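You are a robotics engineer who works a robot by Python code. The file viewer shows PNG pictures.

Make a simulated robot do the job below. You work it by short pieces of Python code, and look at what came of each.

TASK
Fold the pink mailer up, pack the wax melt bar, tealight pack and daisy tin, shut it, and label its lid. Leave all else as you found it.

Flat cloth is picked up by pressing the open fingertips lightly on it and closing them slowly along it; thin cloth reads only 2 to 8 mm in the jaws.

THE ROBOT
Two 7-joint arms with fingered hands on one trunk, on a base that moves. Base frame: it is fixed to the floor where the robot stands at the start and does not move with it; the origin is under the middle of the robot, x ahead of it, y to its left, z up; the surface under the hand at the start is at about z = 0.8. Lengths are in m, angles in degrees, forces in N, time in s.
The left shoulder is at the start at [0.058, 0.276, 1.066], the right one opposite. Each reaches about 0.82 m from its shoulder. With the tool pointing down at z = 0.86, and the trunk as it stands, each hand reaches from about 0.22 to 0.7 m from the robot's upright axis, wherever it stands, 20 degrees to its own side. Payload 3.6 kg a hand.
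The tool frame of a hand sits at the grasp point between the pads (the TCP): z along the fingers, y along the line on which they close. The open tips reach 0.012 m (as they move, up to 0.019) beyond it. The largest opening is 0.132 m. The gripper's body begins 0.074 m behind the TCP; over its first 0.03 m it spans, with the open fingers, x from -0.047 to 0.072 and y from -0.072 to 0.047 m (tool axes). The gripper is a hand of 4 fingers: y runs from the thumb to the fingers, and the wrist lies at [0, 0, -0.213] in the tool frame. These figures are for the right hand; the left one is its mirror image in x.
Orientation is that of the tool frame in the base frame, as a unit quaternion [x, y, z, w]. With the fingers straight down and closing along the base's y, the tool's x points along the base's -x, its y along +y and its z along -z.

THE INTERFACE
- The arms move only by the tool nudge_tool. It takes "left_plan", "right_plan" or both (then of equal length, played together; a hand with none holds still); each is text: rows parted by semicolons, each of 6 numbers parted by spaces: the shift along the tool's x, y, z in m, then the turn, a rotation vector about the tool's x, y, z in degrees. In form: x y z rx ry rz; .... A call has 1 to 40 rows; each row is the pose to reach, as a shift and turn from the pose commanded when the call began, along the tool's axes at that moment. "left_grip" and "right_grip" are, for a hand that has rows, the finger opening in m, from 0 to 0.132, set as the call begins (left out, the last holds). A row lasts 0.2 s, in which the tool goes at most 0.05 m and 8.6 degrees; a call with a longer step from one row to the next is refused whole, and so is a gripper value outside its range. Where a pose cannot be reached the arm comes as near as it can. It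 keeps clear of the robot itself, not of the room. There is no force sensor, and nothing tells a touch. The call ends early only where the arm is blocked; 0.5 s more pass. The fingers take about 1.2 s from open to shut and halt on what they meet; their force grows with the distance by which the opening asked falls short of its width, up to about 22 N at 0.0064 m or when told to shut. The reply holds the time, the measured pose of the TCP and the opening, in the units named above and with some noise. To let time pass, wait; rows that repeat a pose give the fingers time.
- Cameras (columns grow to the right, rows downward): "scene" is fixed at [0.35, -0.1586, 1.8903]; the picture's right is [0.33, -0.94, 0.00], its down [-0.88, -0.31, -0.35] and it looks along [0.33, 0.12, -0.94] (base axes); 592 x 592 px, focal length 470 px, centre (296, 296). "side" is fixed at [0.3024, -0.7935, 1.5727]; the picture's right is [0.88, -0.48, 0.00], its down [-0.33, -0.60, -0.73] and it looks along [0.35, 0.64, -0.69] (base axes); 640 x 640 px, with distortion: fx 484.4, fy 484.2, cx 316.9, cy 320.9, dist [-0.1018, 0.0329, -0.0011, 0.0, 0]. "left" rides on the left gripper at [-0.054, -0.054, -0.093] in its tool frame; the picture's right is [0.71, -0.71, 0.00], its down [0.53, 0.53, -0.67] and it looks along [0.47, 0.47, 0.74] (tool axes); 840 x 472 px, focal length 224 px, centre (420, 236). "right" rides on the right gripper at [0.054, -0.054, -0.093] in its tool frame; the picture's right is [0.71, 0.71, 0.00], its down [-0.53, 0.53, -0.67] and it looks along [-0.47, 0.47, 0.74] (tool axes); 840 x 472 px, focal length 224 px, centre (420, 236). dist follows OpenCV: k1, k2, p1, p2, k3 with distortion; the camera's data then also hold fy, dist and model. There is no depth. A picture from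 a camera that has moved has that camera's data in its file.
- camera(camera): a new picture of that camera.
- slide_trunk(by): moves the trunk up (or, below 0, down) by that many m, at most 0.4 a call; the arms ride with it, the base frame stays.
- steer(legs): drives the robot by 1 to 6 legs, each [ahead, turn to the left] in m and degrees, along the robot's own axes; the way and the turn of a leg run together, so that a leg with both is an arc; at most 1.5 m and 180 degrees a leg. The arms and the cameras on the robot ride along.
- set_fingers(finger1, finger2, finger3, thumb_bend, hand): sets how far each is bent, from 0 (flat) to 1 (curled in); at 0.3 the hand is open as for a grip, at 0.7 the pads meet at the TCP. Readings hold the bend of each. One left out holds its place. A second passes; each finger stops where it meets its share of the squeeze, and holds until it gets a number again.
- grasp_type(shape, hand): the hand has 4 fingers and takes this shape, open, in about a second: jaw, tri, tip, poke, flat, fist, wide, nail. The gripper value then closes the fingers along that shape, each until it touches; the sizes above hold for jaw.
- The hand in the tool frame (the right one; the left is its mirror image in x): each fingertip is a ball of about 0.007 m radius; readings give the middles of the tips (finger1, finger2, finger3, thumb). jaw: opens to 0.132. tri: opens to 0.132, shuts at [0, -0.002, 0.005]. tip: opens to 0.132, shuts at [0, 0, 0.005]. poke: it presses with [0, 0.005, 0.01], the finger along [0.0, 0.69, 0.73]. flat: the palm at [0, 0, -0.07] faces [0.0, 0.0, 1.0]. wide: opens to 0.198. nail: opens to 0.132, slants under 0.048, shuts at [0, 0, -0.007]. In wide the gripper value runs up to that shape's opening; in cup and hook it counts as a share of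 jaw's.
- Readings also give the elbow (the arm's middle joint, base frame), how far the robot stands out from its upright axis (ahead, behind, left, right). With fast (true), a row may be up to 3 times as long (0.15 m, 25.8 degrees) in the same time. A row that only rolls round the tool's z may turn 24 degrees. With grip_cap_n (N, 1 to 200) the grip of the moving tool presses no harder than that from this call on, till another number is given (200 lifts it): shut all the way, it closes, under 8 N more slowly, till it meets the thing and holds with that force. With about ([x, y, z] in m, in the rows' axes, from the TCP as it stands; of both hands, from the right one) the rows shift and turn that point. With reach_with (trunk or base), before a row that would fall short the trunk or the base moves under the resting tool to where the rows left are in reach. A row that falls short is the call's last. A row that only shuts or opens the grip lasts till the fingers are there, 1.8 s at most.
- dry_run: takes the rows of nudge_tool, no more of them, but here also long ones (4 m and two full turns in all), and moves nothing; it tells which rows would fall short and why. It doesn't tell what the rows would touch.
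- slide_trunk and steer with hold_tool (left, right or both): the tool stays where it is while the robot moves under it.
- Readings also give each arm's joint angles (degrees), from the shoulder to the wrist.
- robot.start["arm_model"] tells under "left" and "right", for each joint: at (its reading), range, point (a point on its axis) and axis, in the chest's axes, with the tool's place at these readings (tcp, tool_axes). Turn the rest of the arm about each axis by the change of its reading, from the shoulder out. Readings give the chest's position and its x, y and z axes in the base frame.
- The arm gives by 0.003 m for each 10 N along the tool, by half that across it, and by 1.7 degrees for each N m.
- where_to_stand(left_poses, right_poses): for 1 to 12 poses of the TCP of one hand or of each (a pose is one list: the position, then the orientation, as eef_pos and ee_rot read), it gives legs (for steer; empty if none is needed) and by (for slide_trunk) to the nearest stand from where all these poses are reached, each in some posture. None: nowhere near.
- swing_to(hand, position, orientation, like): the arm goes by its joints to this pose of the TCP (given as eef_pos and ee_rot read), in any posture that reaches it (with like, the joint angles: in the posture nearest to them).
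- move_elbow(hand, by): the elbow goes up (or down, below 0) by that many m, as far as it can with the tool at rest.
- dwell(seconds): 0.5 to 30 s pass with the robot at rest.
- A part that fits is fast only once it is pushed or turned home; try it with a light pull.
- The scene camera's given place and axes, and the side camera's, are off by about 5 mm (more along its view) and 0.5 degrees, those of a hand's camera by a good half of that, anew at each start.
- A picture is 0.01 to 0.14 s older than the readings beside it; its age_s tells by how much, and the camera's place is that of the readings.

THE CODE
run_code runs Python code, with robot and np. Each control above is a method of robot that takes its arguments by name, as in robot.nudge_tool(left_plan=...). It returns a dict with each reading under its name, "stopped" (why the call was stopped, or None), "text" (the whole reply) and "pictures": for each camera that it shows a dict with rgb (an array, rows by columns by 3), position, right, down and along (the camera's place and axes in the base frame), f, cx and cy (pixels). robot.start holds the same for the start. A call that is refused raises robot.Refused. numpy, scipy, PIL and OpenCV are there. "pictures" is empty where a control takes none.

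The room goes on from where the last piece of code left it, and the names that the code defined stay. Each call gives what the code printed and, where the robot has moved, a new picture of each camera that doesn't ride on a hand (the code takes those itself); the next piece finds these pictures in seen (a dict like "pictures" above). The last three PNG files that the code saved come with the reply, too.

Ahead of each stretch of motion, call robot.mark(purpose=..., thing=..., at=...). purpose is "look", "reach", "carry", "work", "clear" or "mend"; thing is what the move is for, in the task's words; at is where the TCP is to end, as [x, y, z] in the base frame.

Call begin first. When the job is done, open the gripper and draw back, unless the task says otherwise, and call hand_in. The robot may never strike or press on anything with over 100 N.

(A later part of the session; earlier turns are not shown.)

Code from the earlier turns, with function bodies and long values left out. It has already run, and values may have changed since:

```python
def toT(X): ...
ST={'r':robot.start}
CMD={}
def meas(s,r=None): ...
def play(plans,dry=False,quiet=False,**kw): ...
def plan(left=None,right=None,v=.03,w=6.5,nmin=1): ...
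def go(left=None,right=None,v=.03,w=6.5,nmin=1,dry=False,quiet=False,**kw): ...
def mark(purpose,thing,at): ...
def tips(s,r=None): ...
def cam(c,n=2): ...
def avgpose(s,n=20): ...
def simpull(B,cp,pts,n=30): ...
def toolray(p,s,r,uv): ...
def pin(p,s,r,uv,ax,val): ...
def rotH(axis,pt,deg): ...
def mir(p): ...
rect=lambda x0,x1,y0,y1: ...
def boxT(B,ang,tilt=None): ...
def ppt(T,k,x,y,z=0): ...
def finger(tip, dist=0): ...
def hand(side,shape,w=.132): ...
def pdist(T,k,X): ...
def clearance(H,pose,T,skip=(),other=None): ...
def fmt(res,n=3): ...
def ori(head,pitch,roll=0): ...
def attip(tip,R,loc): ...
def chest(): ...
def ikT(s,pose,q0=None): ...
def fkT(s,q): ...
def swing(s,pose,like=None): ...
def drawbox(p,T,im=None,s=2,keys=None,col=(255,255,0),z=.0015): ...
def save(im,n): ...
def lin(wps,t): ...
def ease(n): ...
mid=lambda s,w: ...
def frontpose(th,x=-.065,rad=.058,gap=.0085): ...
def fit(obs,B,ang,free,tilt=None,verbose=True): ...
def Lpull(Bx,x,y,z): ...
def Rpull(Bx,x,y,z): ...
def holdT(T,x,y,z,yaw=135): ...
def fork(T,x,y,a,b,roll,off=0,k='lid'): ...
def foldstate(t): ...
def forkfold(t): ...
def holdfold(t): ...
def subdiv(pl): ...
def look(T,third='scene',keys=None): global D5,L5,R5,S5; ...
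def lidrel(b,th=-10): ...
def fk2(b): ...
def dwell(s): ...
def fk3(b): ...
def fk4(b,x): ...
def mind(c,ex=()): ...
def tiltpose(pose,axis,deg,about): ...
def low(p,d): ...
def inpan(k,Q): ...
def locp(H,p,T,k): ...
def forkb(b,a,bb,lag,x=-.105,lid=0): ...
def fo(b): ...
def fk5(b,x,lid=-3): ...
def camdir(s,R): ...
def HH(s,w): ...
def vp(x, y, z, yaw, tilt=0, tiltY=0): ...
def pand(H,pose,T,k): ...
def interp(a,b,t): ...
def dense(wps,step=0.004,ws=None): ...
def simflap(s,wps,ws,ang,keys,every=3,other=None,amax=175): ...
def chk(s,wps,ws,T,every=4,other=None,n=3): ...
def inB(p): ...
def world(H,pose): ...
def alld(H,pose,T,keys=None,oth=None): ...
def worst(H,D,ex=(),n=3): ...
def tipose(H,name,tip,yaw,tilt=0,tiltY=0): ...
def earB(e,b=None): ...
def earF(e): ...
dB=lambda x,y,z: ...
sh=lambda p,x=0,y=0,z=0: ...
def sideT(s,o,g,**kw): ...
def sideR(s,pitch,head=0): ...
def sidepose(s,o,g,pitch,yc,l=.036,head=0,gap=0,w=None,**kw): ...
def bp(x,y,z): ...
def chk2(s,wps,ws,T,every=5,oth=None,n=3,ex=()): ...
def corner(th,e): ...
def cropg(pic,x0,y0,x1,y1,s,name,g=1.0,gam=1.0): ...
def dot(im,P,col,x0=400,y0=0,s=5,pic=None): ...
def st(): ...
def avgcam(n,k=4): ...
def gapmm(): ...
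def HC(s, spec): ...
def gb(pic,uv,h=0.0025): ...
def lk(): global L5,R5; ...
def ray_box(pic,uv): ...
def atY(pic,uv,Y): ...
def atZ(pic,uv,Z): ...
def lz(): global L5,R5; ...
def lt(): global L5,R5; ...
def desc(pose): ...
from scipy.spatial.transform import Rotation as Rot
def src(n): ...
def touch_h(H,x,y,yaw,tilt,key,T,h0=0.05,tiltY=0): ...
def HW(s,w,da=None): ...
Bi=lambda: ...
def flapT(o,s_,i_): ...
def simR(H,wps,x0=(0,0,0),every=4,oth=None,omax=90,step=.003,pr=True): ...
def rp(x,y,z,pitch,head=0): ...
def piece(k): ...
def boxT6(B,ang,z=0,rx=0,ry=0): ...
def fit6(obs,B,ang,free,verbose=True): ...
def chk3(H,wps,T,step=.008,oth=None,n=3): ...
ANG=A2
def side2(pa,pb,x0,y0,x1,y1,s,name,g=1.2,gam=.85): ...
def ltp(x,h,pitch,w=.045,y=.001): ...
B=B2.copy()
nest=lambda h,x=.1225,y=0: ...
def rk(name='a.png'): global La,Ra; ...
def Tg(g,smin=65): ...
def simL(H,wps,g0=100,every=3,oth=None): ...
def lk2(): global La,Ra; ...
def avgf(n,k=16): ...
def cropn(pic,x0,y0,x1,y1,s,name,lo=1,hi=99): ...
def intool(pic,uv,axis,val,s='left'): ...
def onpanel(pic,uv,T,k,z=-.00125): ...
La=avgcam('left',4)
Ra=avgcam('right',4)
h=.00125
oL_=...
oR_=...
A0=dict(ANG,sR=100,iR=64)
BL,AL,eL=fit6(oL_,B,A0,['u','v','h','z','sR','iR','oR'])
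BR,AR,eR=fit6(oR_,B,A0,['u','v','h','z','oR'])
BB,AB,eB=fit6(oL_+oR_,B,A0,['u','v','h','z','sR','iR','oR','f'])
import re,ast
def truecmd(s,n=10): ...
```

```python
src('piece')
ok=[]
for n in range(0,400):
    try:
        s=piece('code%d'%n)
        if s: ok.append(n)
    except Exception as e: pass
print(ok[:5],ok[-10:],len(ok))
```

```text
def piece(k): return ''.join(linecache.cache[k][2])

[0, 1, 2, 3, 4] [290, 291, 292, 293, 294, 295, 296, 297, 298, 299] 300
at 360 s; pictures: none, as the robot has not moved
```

```python
def Ltip(X,h,tilt,y=0,yaw=52):
    p,R=vp(0,0,0.03,yaw,tilt); off=R@np.array([-.008,.008,.005]); return (bp(X,y,h)-off,R)
for t in(-30,-38):
    P=Ltip(.083,.0225,t); print([inB(P[0]+P[1]@np.array(q)).round(4) for q in([-.016,0,.005],[0,.016,.005],[.016,0,.005],[0,-.016,.005])])
Rn=vp(.1262,0,.0676,135,76); print([inB(Rn[0]+Rn[1]@np.array(q)).round(4) for q in([.016,0,.005],[0,.016,.005],[-.016,0,.005],[0,-.016,.005])])
q,res,el=ikT('right',Rn,np.array(ST['r']['right_joint angles'])); print(q.round(0),res,el)
q,res,el=ikT('left',Ltip(.083,.0225,-30),np.array(ST['r']['left_joint angles'])); print(q.round(0),res,el)
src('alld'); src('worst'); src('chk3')
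pl=plan(left=[Ltip(.089,.038,-39),Ltip(.083,.0225,-30)],right=[vp(.1245,0,.0692,135,64),Rn],v=.005,w=3.5); print(len(pl['left'])); play(pl,dry=True);
```

```text
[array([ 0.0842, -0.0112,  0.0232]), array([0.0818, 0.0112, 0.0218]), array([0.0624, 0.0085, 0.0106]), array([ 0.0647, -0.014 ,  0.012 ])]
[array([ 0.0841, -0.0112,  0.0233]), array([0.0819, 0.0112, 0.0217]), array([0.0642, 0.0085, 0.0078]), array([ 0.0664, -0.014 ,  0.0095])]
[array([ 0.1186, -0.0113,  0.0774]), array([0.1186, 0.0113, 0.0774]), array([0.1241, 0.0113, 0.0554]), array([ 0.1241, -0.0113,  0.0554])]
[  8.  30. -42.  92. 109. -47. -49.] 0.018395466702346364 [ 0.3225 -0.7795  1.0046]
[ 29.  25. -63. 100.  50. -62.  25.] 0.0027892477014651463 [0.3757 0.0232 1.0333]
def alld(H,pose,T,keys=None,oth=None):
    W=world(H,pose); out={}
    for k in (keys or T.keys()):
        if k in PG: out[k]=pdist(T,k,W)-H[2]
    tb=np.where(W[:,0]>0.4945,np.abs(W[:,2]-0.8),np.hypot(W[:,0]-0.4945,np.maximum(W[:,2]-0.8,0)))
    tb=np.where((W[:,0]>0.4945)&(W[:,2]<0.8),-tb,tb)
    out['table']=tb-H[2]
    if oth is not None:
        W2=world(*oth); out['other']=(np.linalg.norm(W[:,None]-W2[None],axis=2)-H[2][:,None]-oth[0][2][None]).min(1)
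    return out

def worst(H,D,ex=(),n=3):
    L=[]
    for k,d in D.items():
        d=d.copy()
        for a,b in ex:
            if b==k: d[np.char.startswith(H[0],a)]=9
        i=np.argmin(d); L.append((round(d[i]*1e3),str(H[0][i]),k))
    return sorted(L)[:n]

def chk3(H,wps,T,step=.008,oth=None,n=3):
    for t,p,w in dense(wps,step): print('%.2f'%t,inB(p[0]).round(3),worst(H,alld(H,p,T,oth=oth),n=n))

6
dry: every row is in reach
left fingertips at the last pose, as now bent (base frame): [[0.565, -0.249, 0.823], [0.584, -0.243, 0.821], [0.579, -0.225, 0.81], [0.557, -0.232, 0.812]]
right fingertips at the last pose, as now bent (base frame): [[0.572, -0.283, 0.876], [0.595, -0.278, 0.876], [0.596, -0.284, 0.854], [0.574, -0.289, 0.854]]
at 360 s; pictures: scene, side
```

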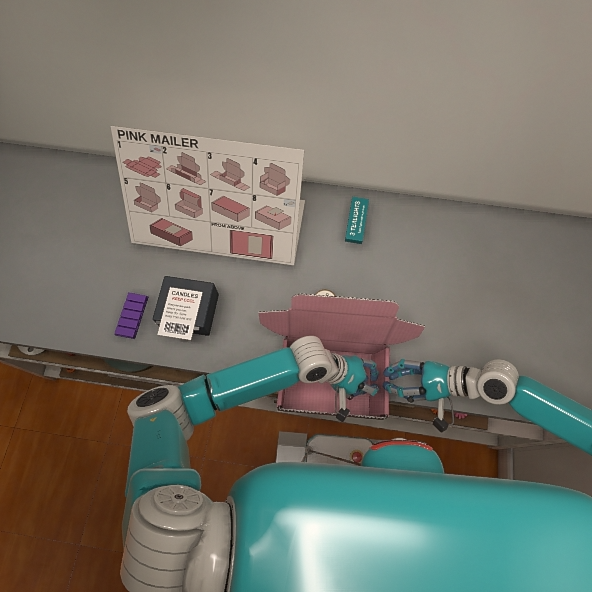

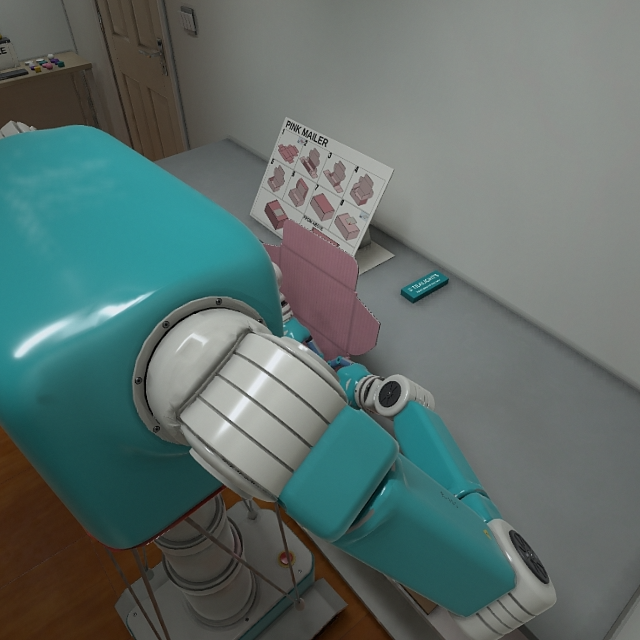

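```python
mark('mend','pink mailer: right inner wall, take it lower down',Ltip(.083,.0225,-30)[0])
pl=plan(left=[Ltip(.089,.038,-39),Ltip(.0835,.0228,-30)],right=[vp(.125,0,.0698,135,64),vp(.127,0,.068,135,76)],v=.005,w=3)
r=play(pl); st(); print([inB(t).round(4) for t in tips('right')]); lk2()
```

```text
TEXT ["left joints allow a turn about the tool's z of: [360.0, -180.0]", "right joints allow a turn about the tool's z of: [250.0, -120.0]"]
left p [ 0.5189 -0.3356  0.8245] err mm [-0.4  0.1  3. ] rot err [-0.2  0.3 -0.2] w 0.0193 q [29.5, 25.9, -62.7, 100.8, 50.8, -62.1, 25.1] elbow [0.379 0.024 1.036]
right p [ 0.5253 -0.3958  0.8687] err mm [ 2.5 -4.4  0.7] rot err [-0.  -0.1 -0.2] w 0.0179 q [10.8, 33.4, -47.3, 92.8, 115.4, -42.2, -50.7] elbow [ 0.338 -0.796  1.017]
R [0.1315 0.0024 0.0687] f1 [ 0.1239 -0.0094  0.0789]  L [ 0.0711 -0.0018  0.0245] [array([ 0.0882, -0.0137,  0.0267]), array([0.0821, 0.0106, 0.025 ]), array([0.0629, 0.0076, 0.0141])]
[array([ 0.1239, -0.0094,  0.0789]), array([0.1237, 0.0144, 0.0793]), array([0.128 , 0.0128, 0.0569]), array([ 0.1284, -0.0089,  0.0568])]
at 362 s; pictures: scene, side, a.png, b.png, c.png
```

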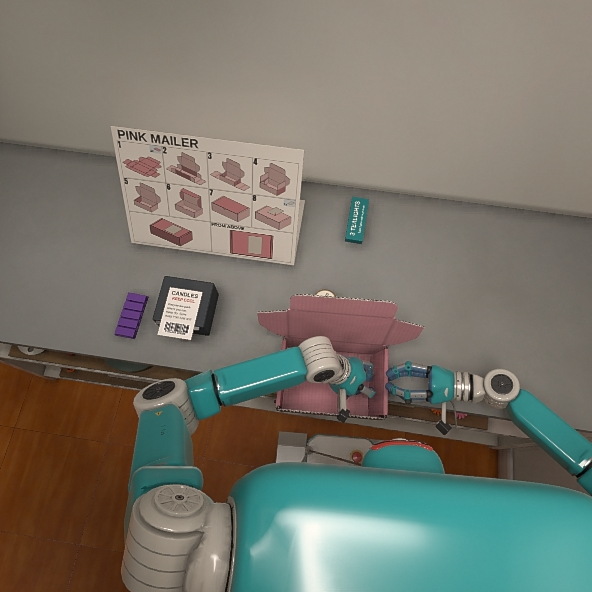

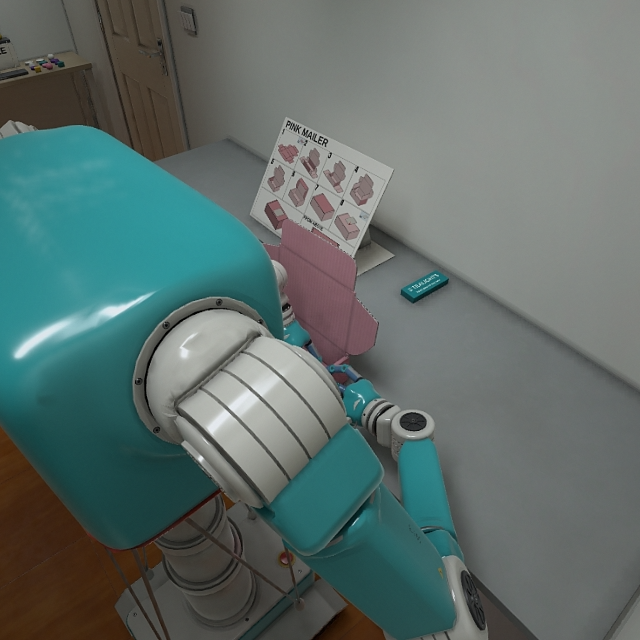

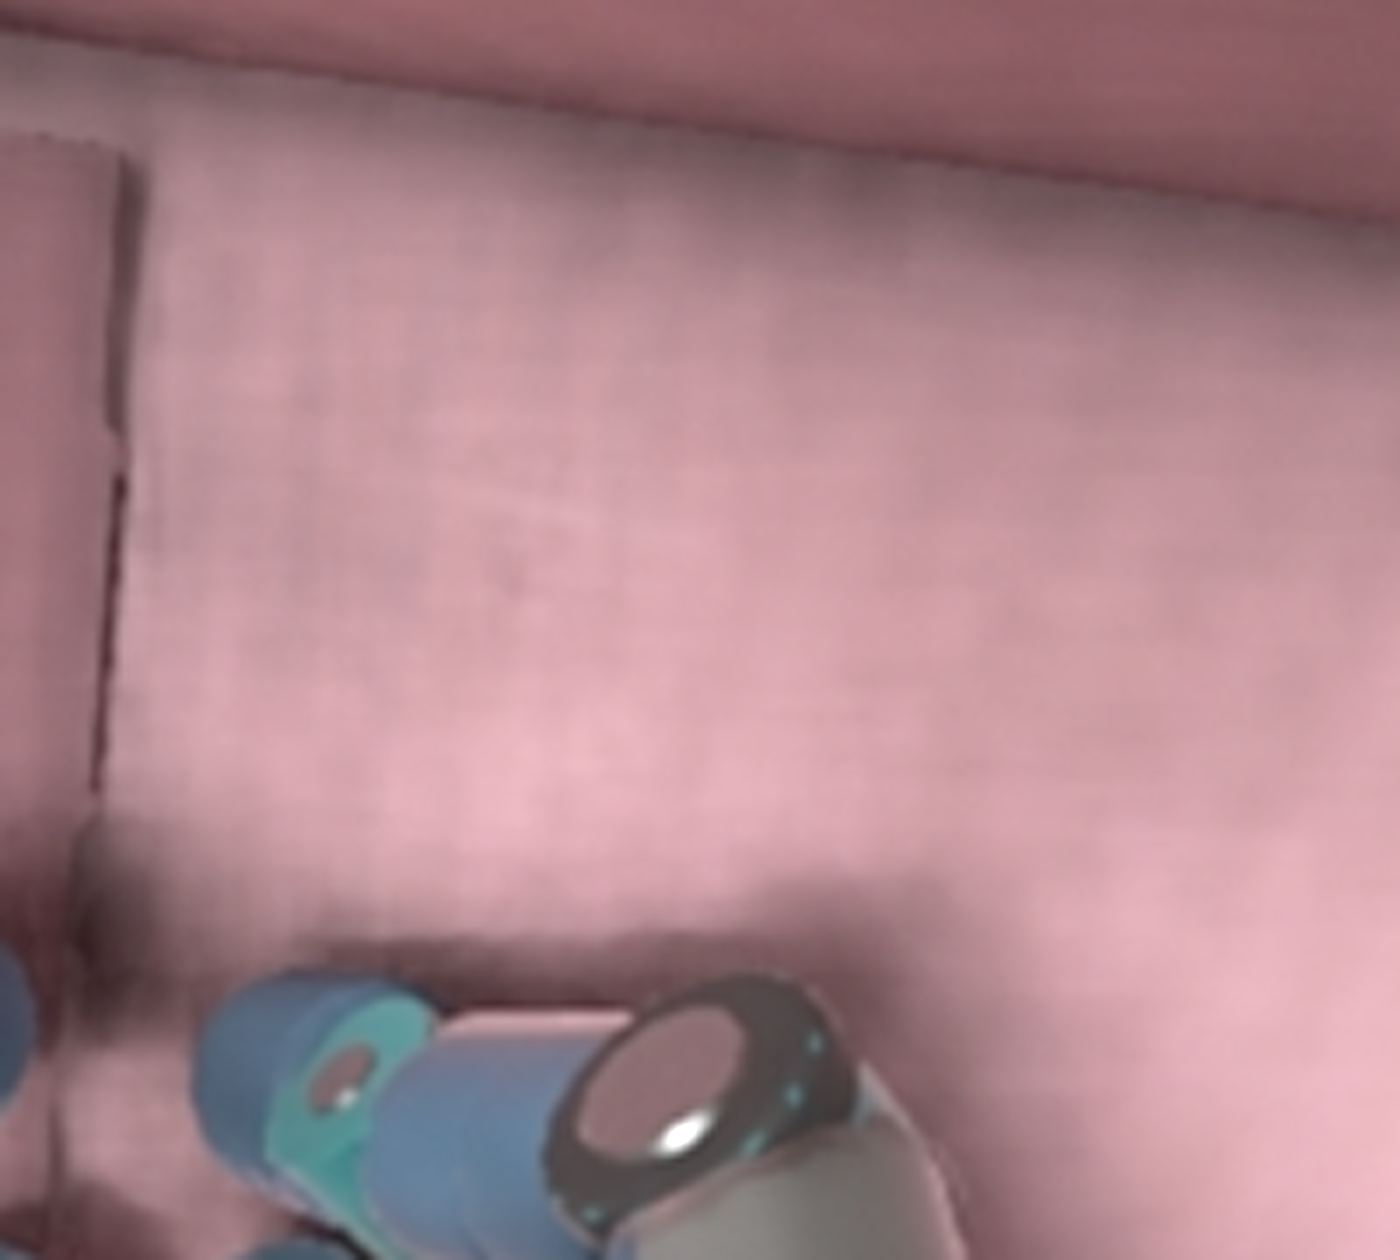

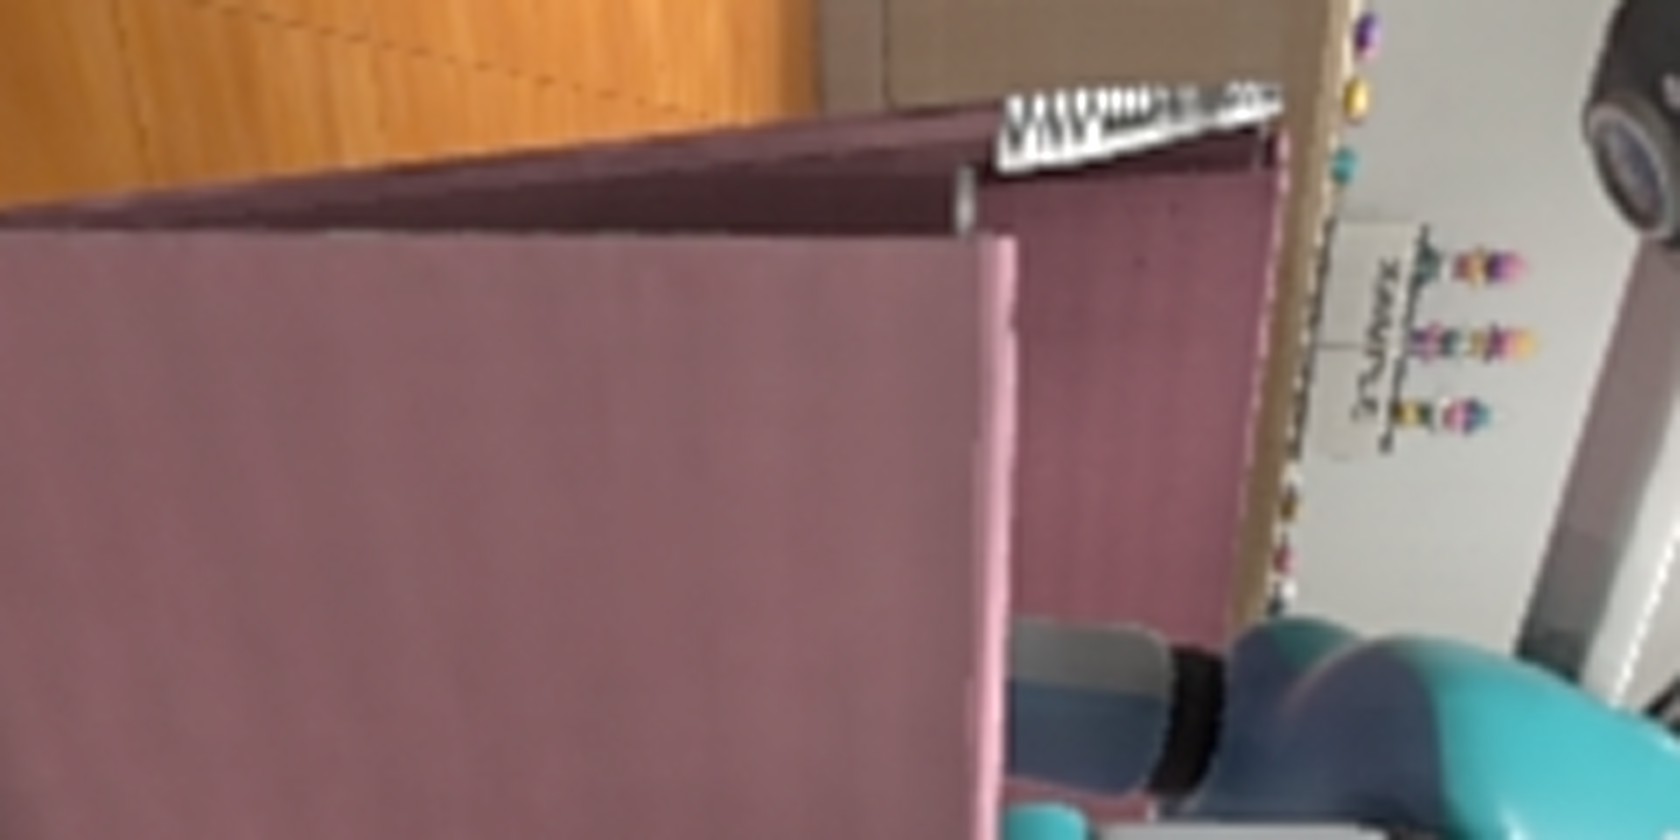

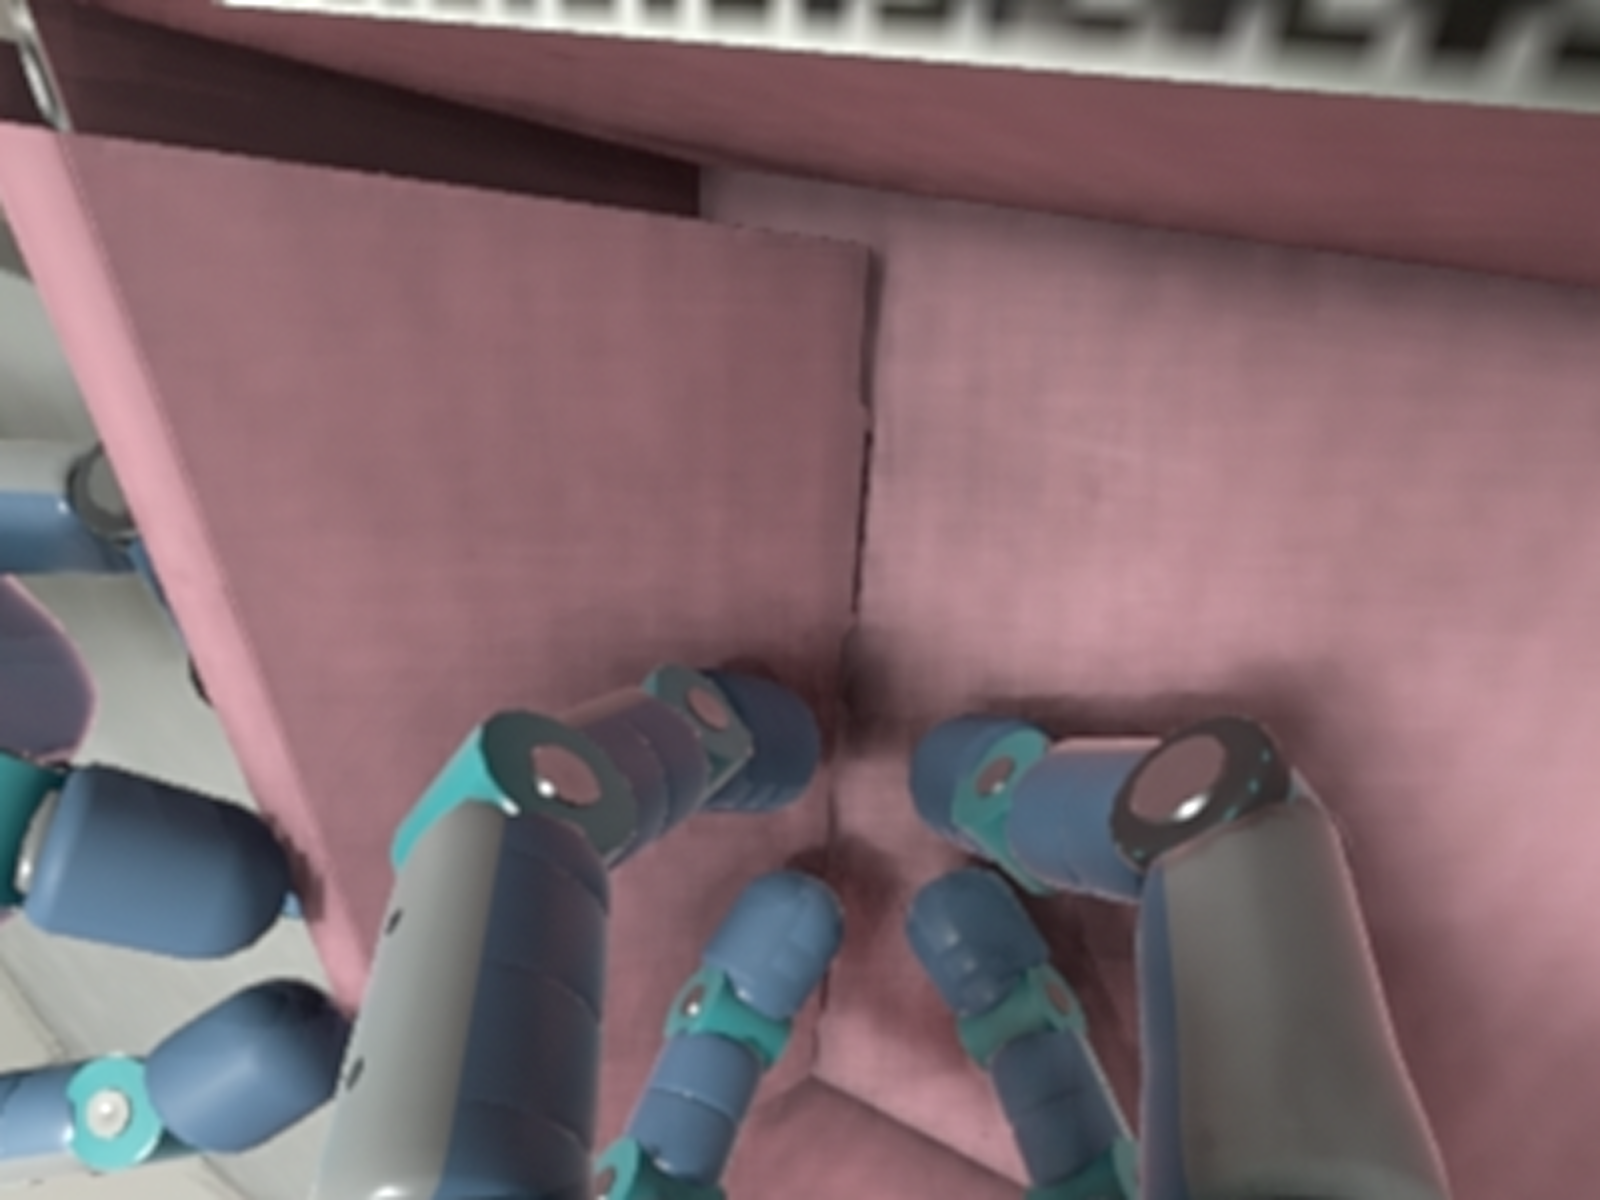

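```python
cropg(La,160,0,240,60,16,'a.png',1.4,.8); cropg(Ra,260,10,480,70,7,'b.png',1.3,.8); cropg(Ra,370,150,500,310,8,'c.png',1.3,.8)
print(ST['r']['left_fingertips'],ST['r']['right_fingertips'])
```

```text
[[-0.0198, 0.0004, 0.0068], [0.0, 0.0158, 0.005], [0.0156, -0.0002, 0.0048], [0.0001, -0.0156, 0.005]] [[0.0166, 0.0, 0.0049], [0.0001, 0.0171, 0.0051], [-0.0149, -0.0001, 0.0063], [0.0003, -0.0156, 0.0059]]
at 362 s; pictures: a.png, b.png, c.png
```

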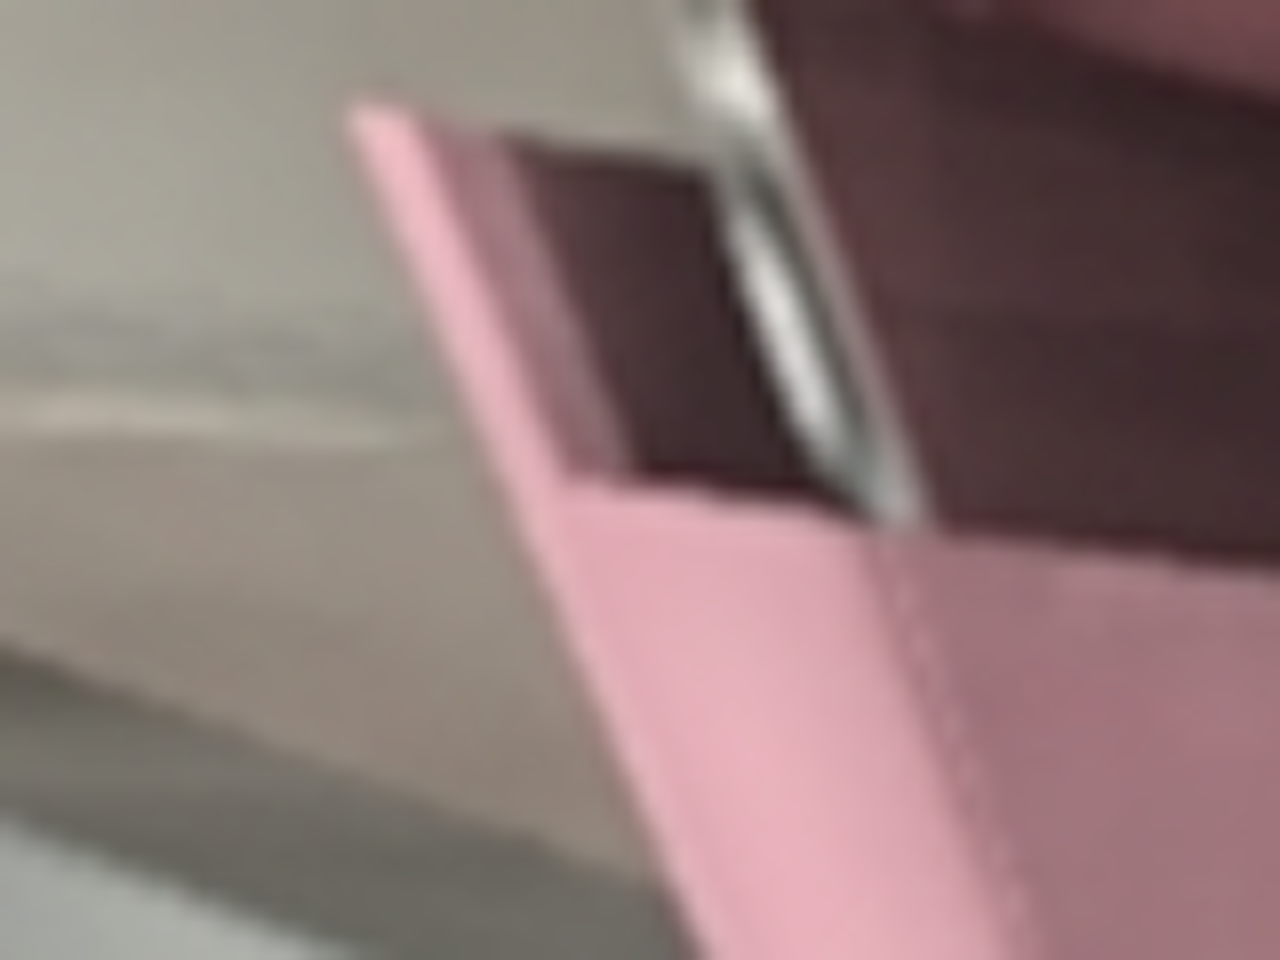

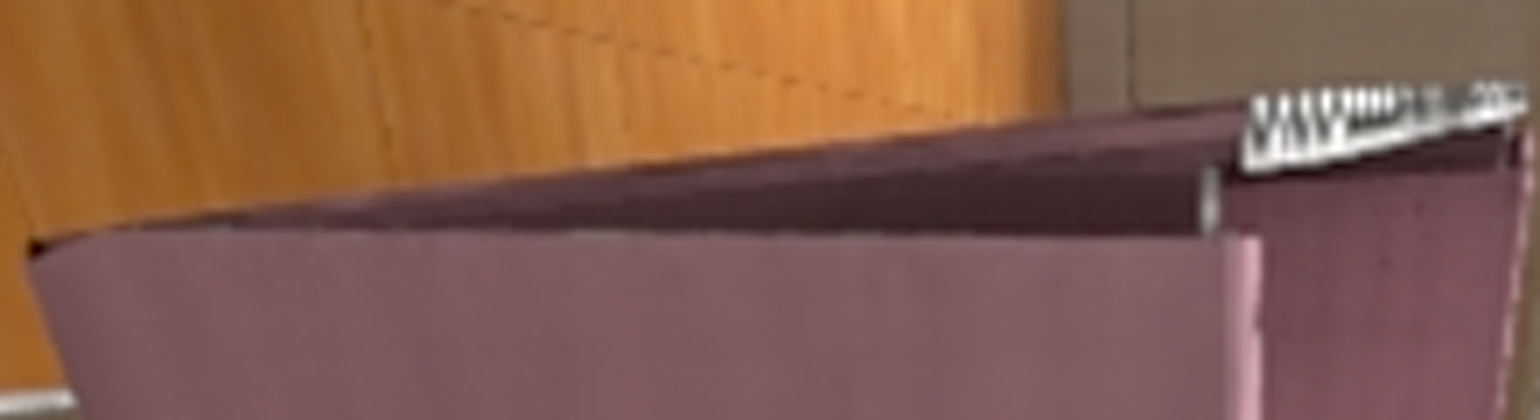

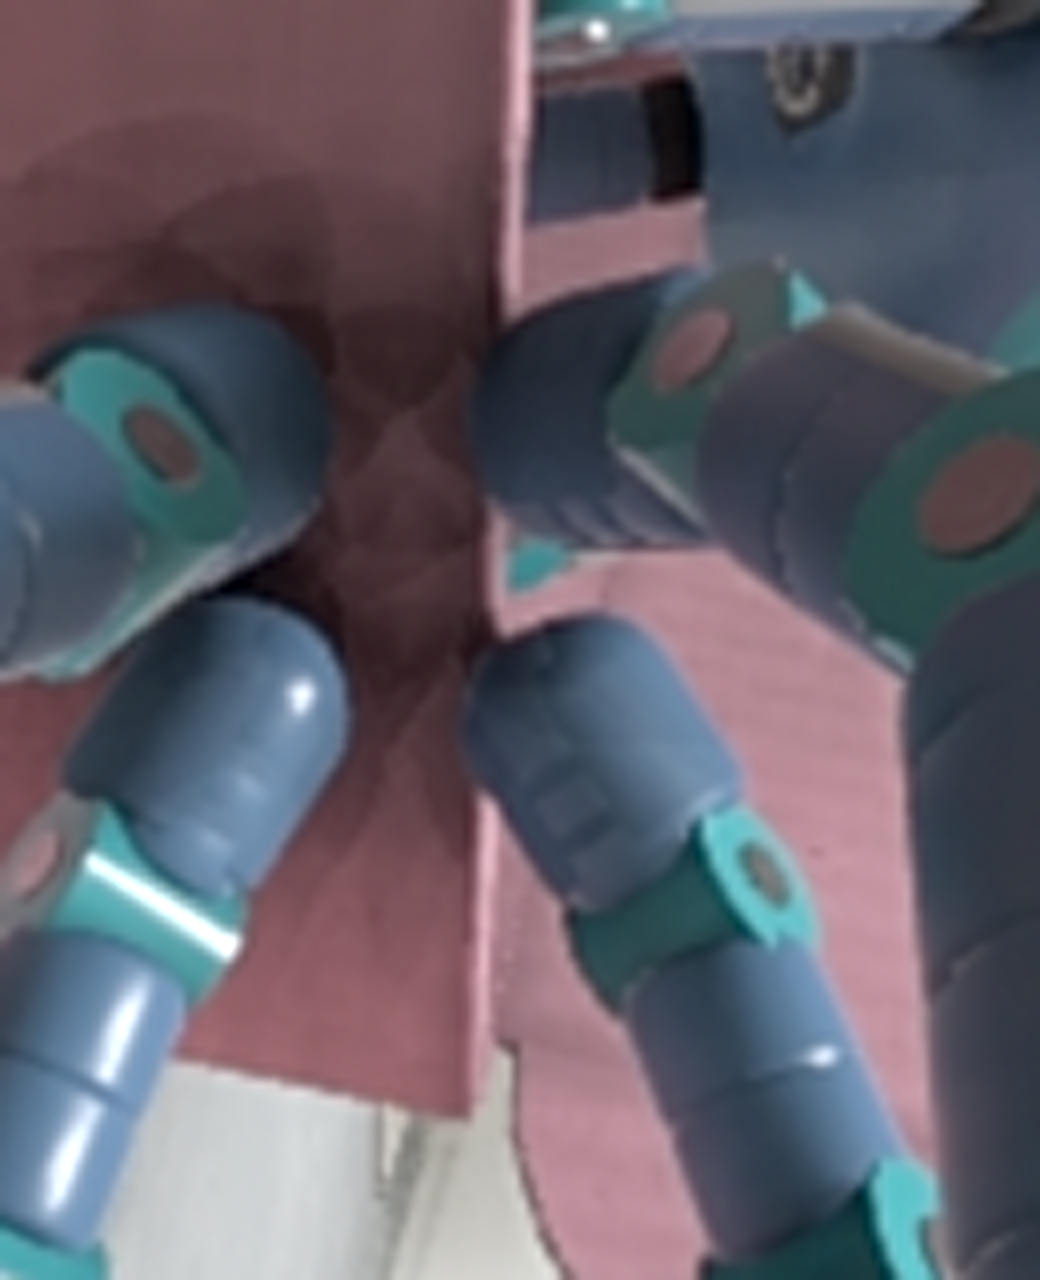

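```python
mark('work','pink mailer: right inner wall, press out against the ears',Ltip(.104,.035,-35)[0])
pl=plan(left=[Ltip(.089,.0265,-31),Ltip(.104,.035,-35)],right=[vp(.126,0,.0655,135,76),vp(.125,0,.063,135,76)],v=.0035,w=3)
r=play(pl); st(); print([inB(t).round(4) for t in tips('right')]); print(ST['r']['left_fingertips'],ST['r']['right_fingertips']); lk2()
```

```text
TEXT ["left joints allow a turn about the tool's z of: [360.0, -180.0]", "right joints allow a turn about the tool's z of: [250.0, -120.0]"]
left p [ 0.5198 -0.3472  0.8296] err mm [-0.3  9.1 -3.1] rot err [1.1 0.4 0.5] w 0.0185 q [28.5, 25.3, -61.7, 100.6, 52.0, -59.5, 24.0] elbow [0.371 0.02  1.03 ]
right p [ 0.5251 -0.3942  0.8691] err mm [ 2.4 -4.8  6.1] rot err [ 0.6 -0.1 -0.1] w 0.0189 q [10.6, 32.8, -46.8, 91.8, 116.1, -43.2, -51.9] elbow [ 0.337 -0.794  1.014]
R [0.1299 0.0022 0.0691] f1 [ 0.1224 -0.0096  0.0794]  L [ 0.0828 -0.0014  0.0296] [array([ 0.0897, -0.0065,  0.0313]), array([0.0893, 0.0065, 0.0306]), array([0.0751, 0.008 , 0.0186])]
[array([ 0.1224, -0.0096,  0.0794]), array([0.1222, 0.0142, 0.0798]), array([0.1276, 0.0128, 0.0576]), array([ 0.1267, -0.009 ,  0.0572])]
[[-0.0084, 0.0, 0.0024], [0.0001, 0.0098, 0.0028], [0.0156, -0.0002, 0.0048], [0.0001, -0.0156, 0.005]] [[0.0166, 0.0, 0.0049], [0.0001, 0.0171, 0.0051], [-0.015, -0.0001, 0.0049], [0.0003, -0.0156, 0.0059]]
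at 364 s; pictures: scene, side, a.png, b.png, c.png
```

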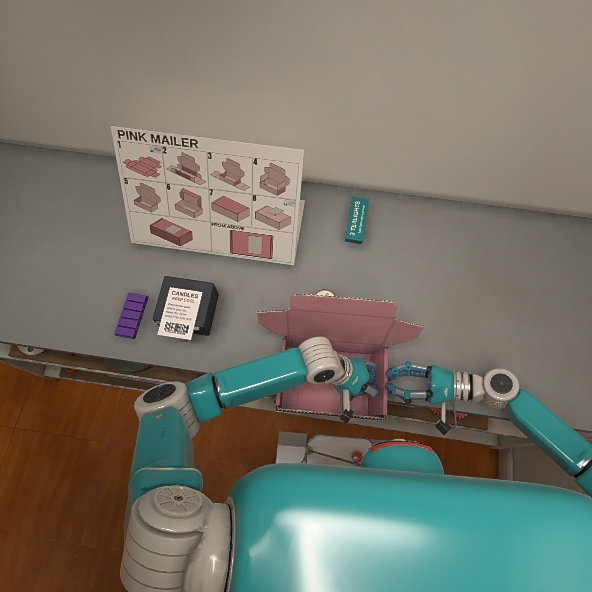

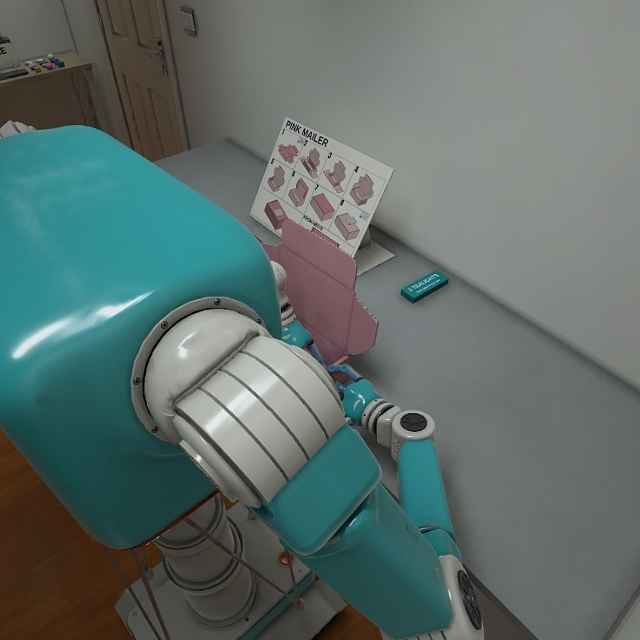

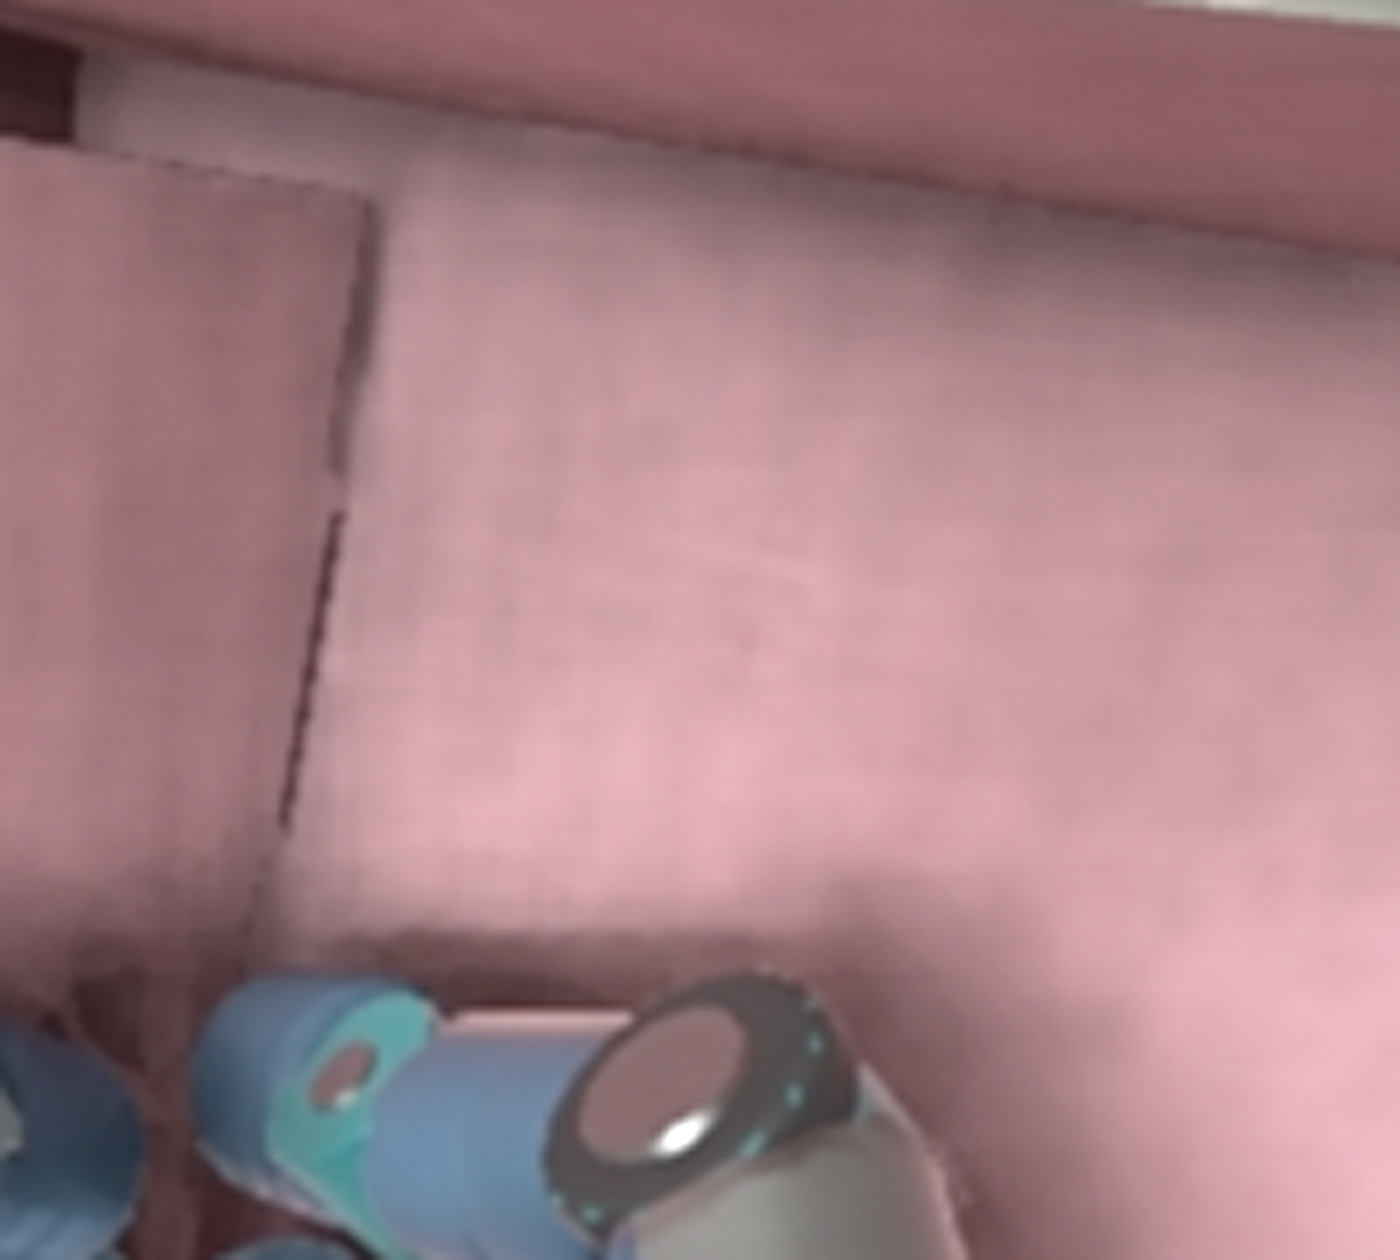

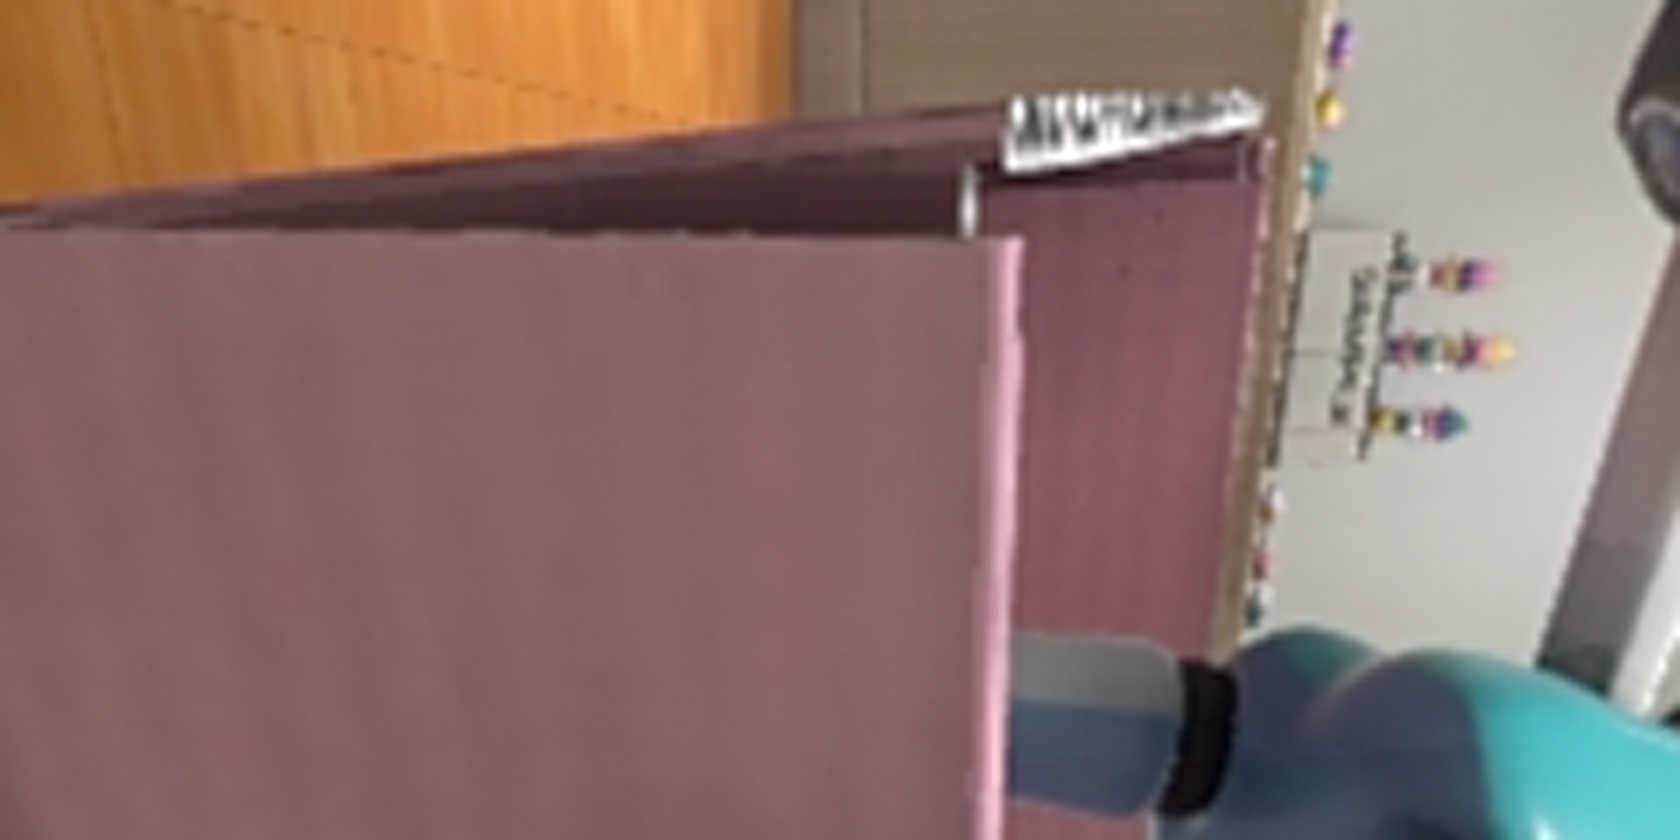

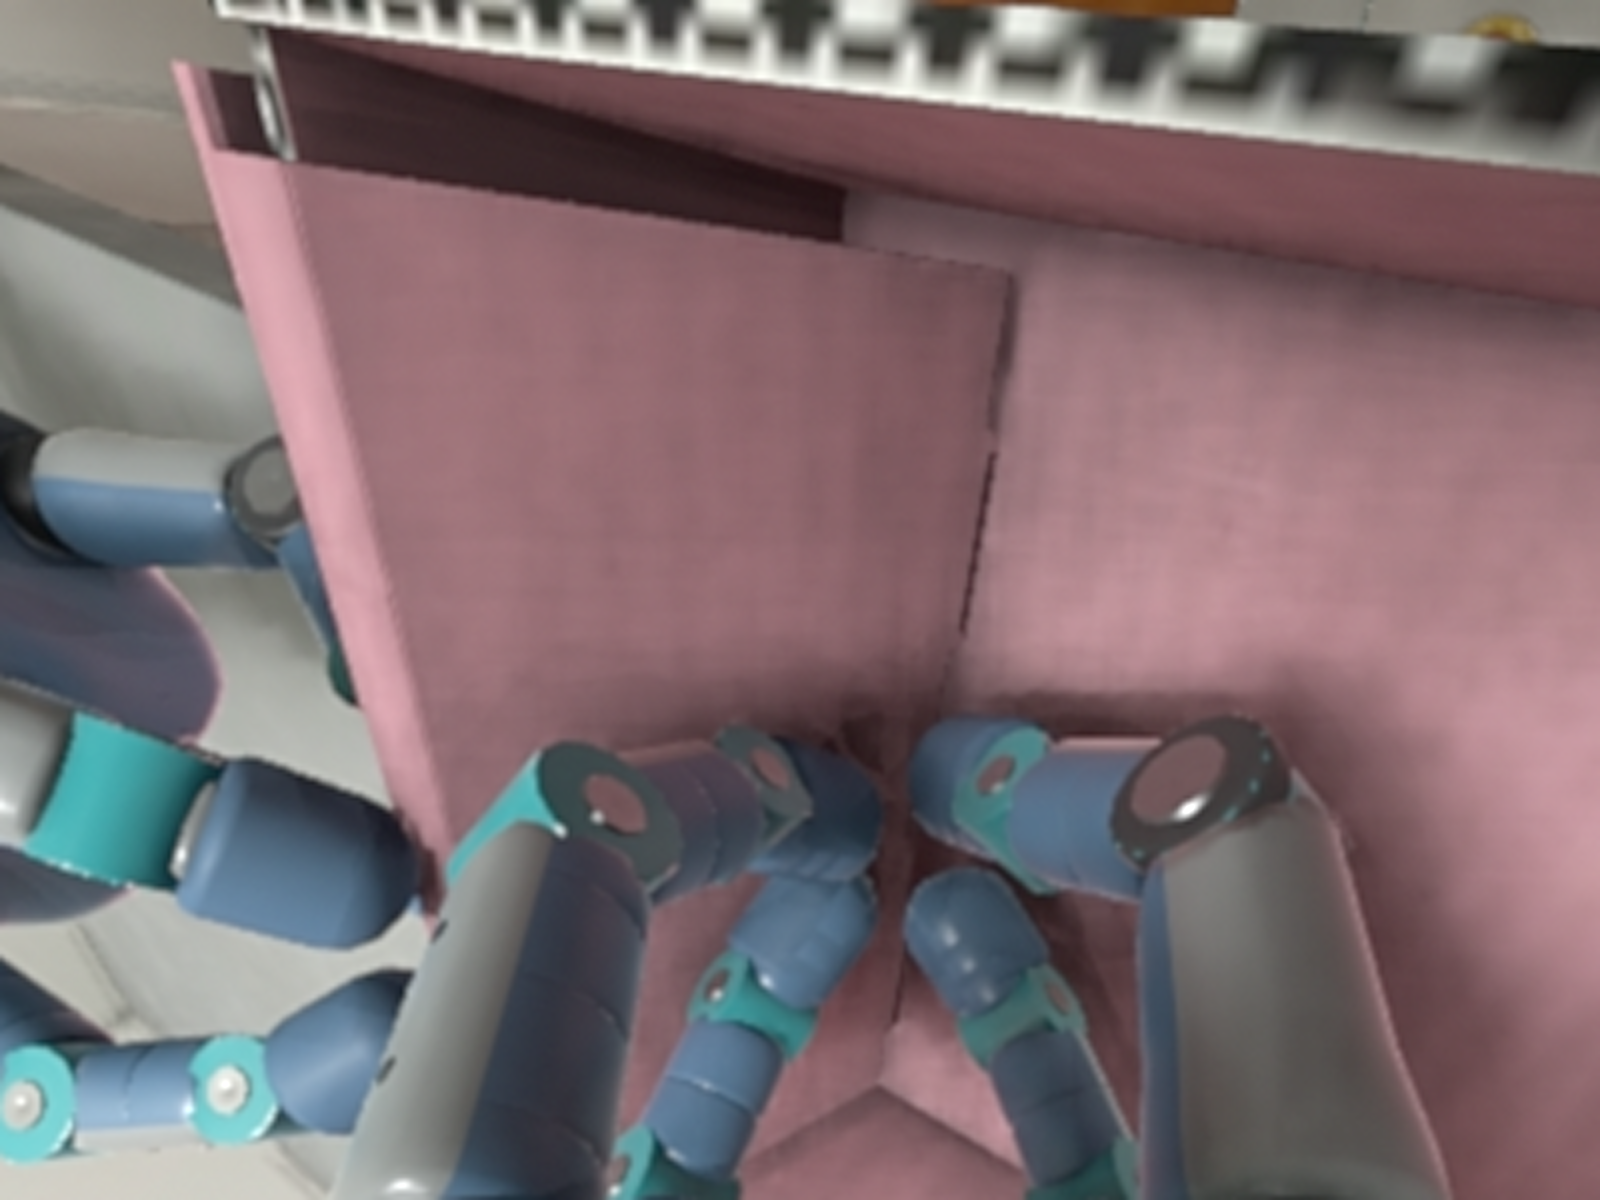

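```python
def arc(th,l,tilt,dx=.004,hx=.109,hz=.072):
    t=np.radians(th); return Ltip(hx+dx-l*np.sin(t)-.0083*np.cos(t),hz-l*np.cos(t)+.0083*np.sin(t),tilt)
WL=[Ltip(.088,.031,-35),arc(30,.048,-33),arc(45,.05,-30),arc(58,.052,-25)]
print([inB(p[0]).round(4) for p in WL])
mark('mend','pink mailer: let the right inner wall spring back',WL[-1][0])
pl=plan(left=WL,right=[vp(.127,0,.0672,135,76),vp(.1275,0,.068,135,76),vp(.1275,0,.068,135,76),vp(.1275,0,.068,135,76)],v=.008,w=3)
n=len(pl['left']); R0=CMD['right']; R1=vp(.1275,0,.0675,135,76); pl['right']=[interp(R0,R1,min(1,(k+1)/3)) for k in range(n)]
r=play(pl); st(); print([inB(t).round(4) for t in tips('right')]); print(ST['r']['left_fingertips'],ST['r']['right_fingertips'])
La=avgcam('left',4); Ra=avgcam('right',4)
cropg(La,200,0,640,330,4,'a.png',1.3,.8); cropg(Ra,300,0,560,320,4,'b.png',1.3,.8); cropg(Ra,400,10,500,90,12,'c.png',1.4,.8)
```

```text
[array([ 0.0759, -0.0014,  0.0287]), array([ 0.0697, -0.0014,  0.0327]), array([ 0.0596, -0.0014,  0.0412]), array([ 0.0522, -0.0014,  0.0513])]
TEXT ["left joints allow a turn about the tool's z of: [360.0, -180.0]", "right joints allow a turn about the tool's z of: [250.0, -120.0]"]
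left p [ 0.5184 -0.3175  0.8527] err mm [-0.3 -0.8  1.4] rot err [-0.2  0.1  0.2] w 0.019 q [32.2, 28.1, -62.0, 107.5, 49.8, -70.7, 31.1] elbow [0.387 0.037 1.044]
right p [ 0.5247 -0.3917  0.8705] err mm [1.9 0.2 3. ] rot err [ 0.4  0.1 -0. ] w 0.0176 q [10.8, 32.9, -47.2, 92.7, 115.4, -42.4, -50.7] elbow [ 0.336 -0.792  1.018]
R [0.1274 0.0019 0.0705] f1 [ 0.1203 -0.0092  0.0805]  L [ 0.053  -0.0017  0.0527] [array([ 0.0666, -0.0111,  0.0529]), array([0.0643, 0.0117, 0.0519]), array([0.0438, 0.0077, 0.0431])]
[array([ 0.1203, -0.0092,  0.0805]), array([0.1215, 0.0105, 0.0783]), array([0.1252, 0.0125, 0.059 ]), array([ 0.1242, -0.0093,  0.0586])]
[[-0.0155, 0.0001, 0.0056], [0.0004, 0.0166, 0.0055], [0.0156, -0.0002, 0.0048], [0.0001, -0.0156, 0.005]] [[0.0159, 0.0002, 0.0046], [0.0003, 0.0124, 0.0039], [-0.015, -0.0001, 0.0049], [0.0003, -0.0156, 0.0059]]
at 366 s; pictures: scene, side, a.png, b.png, c.png
```

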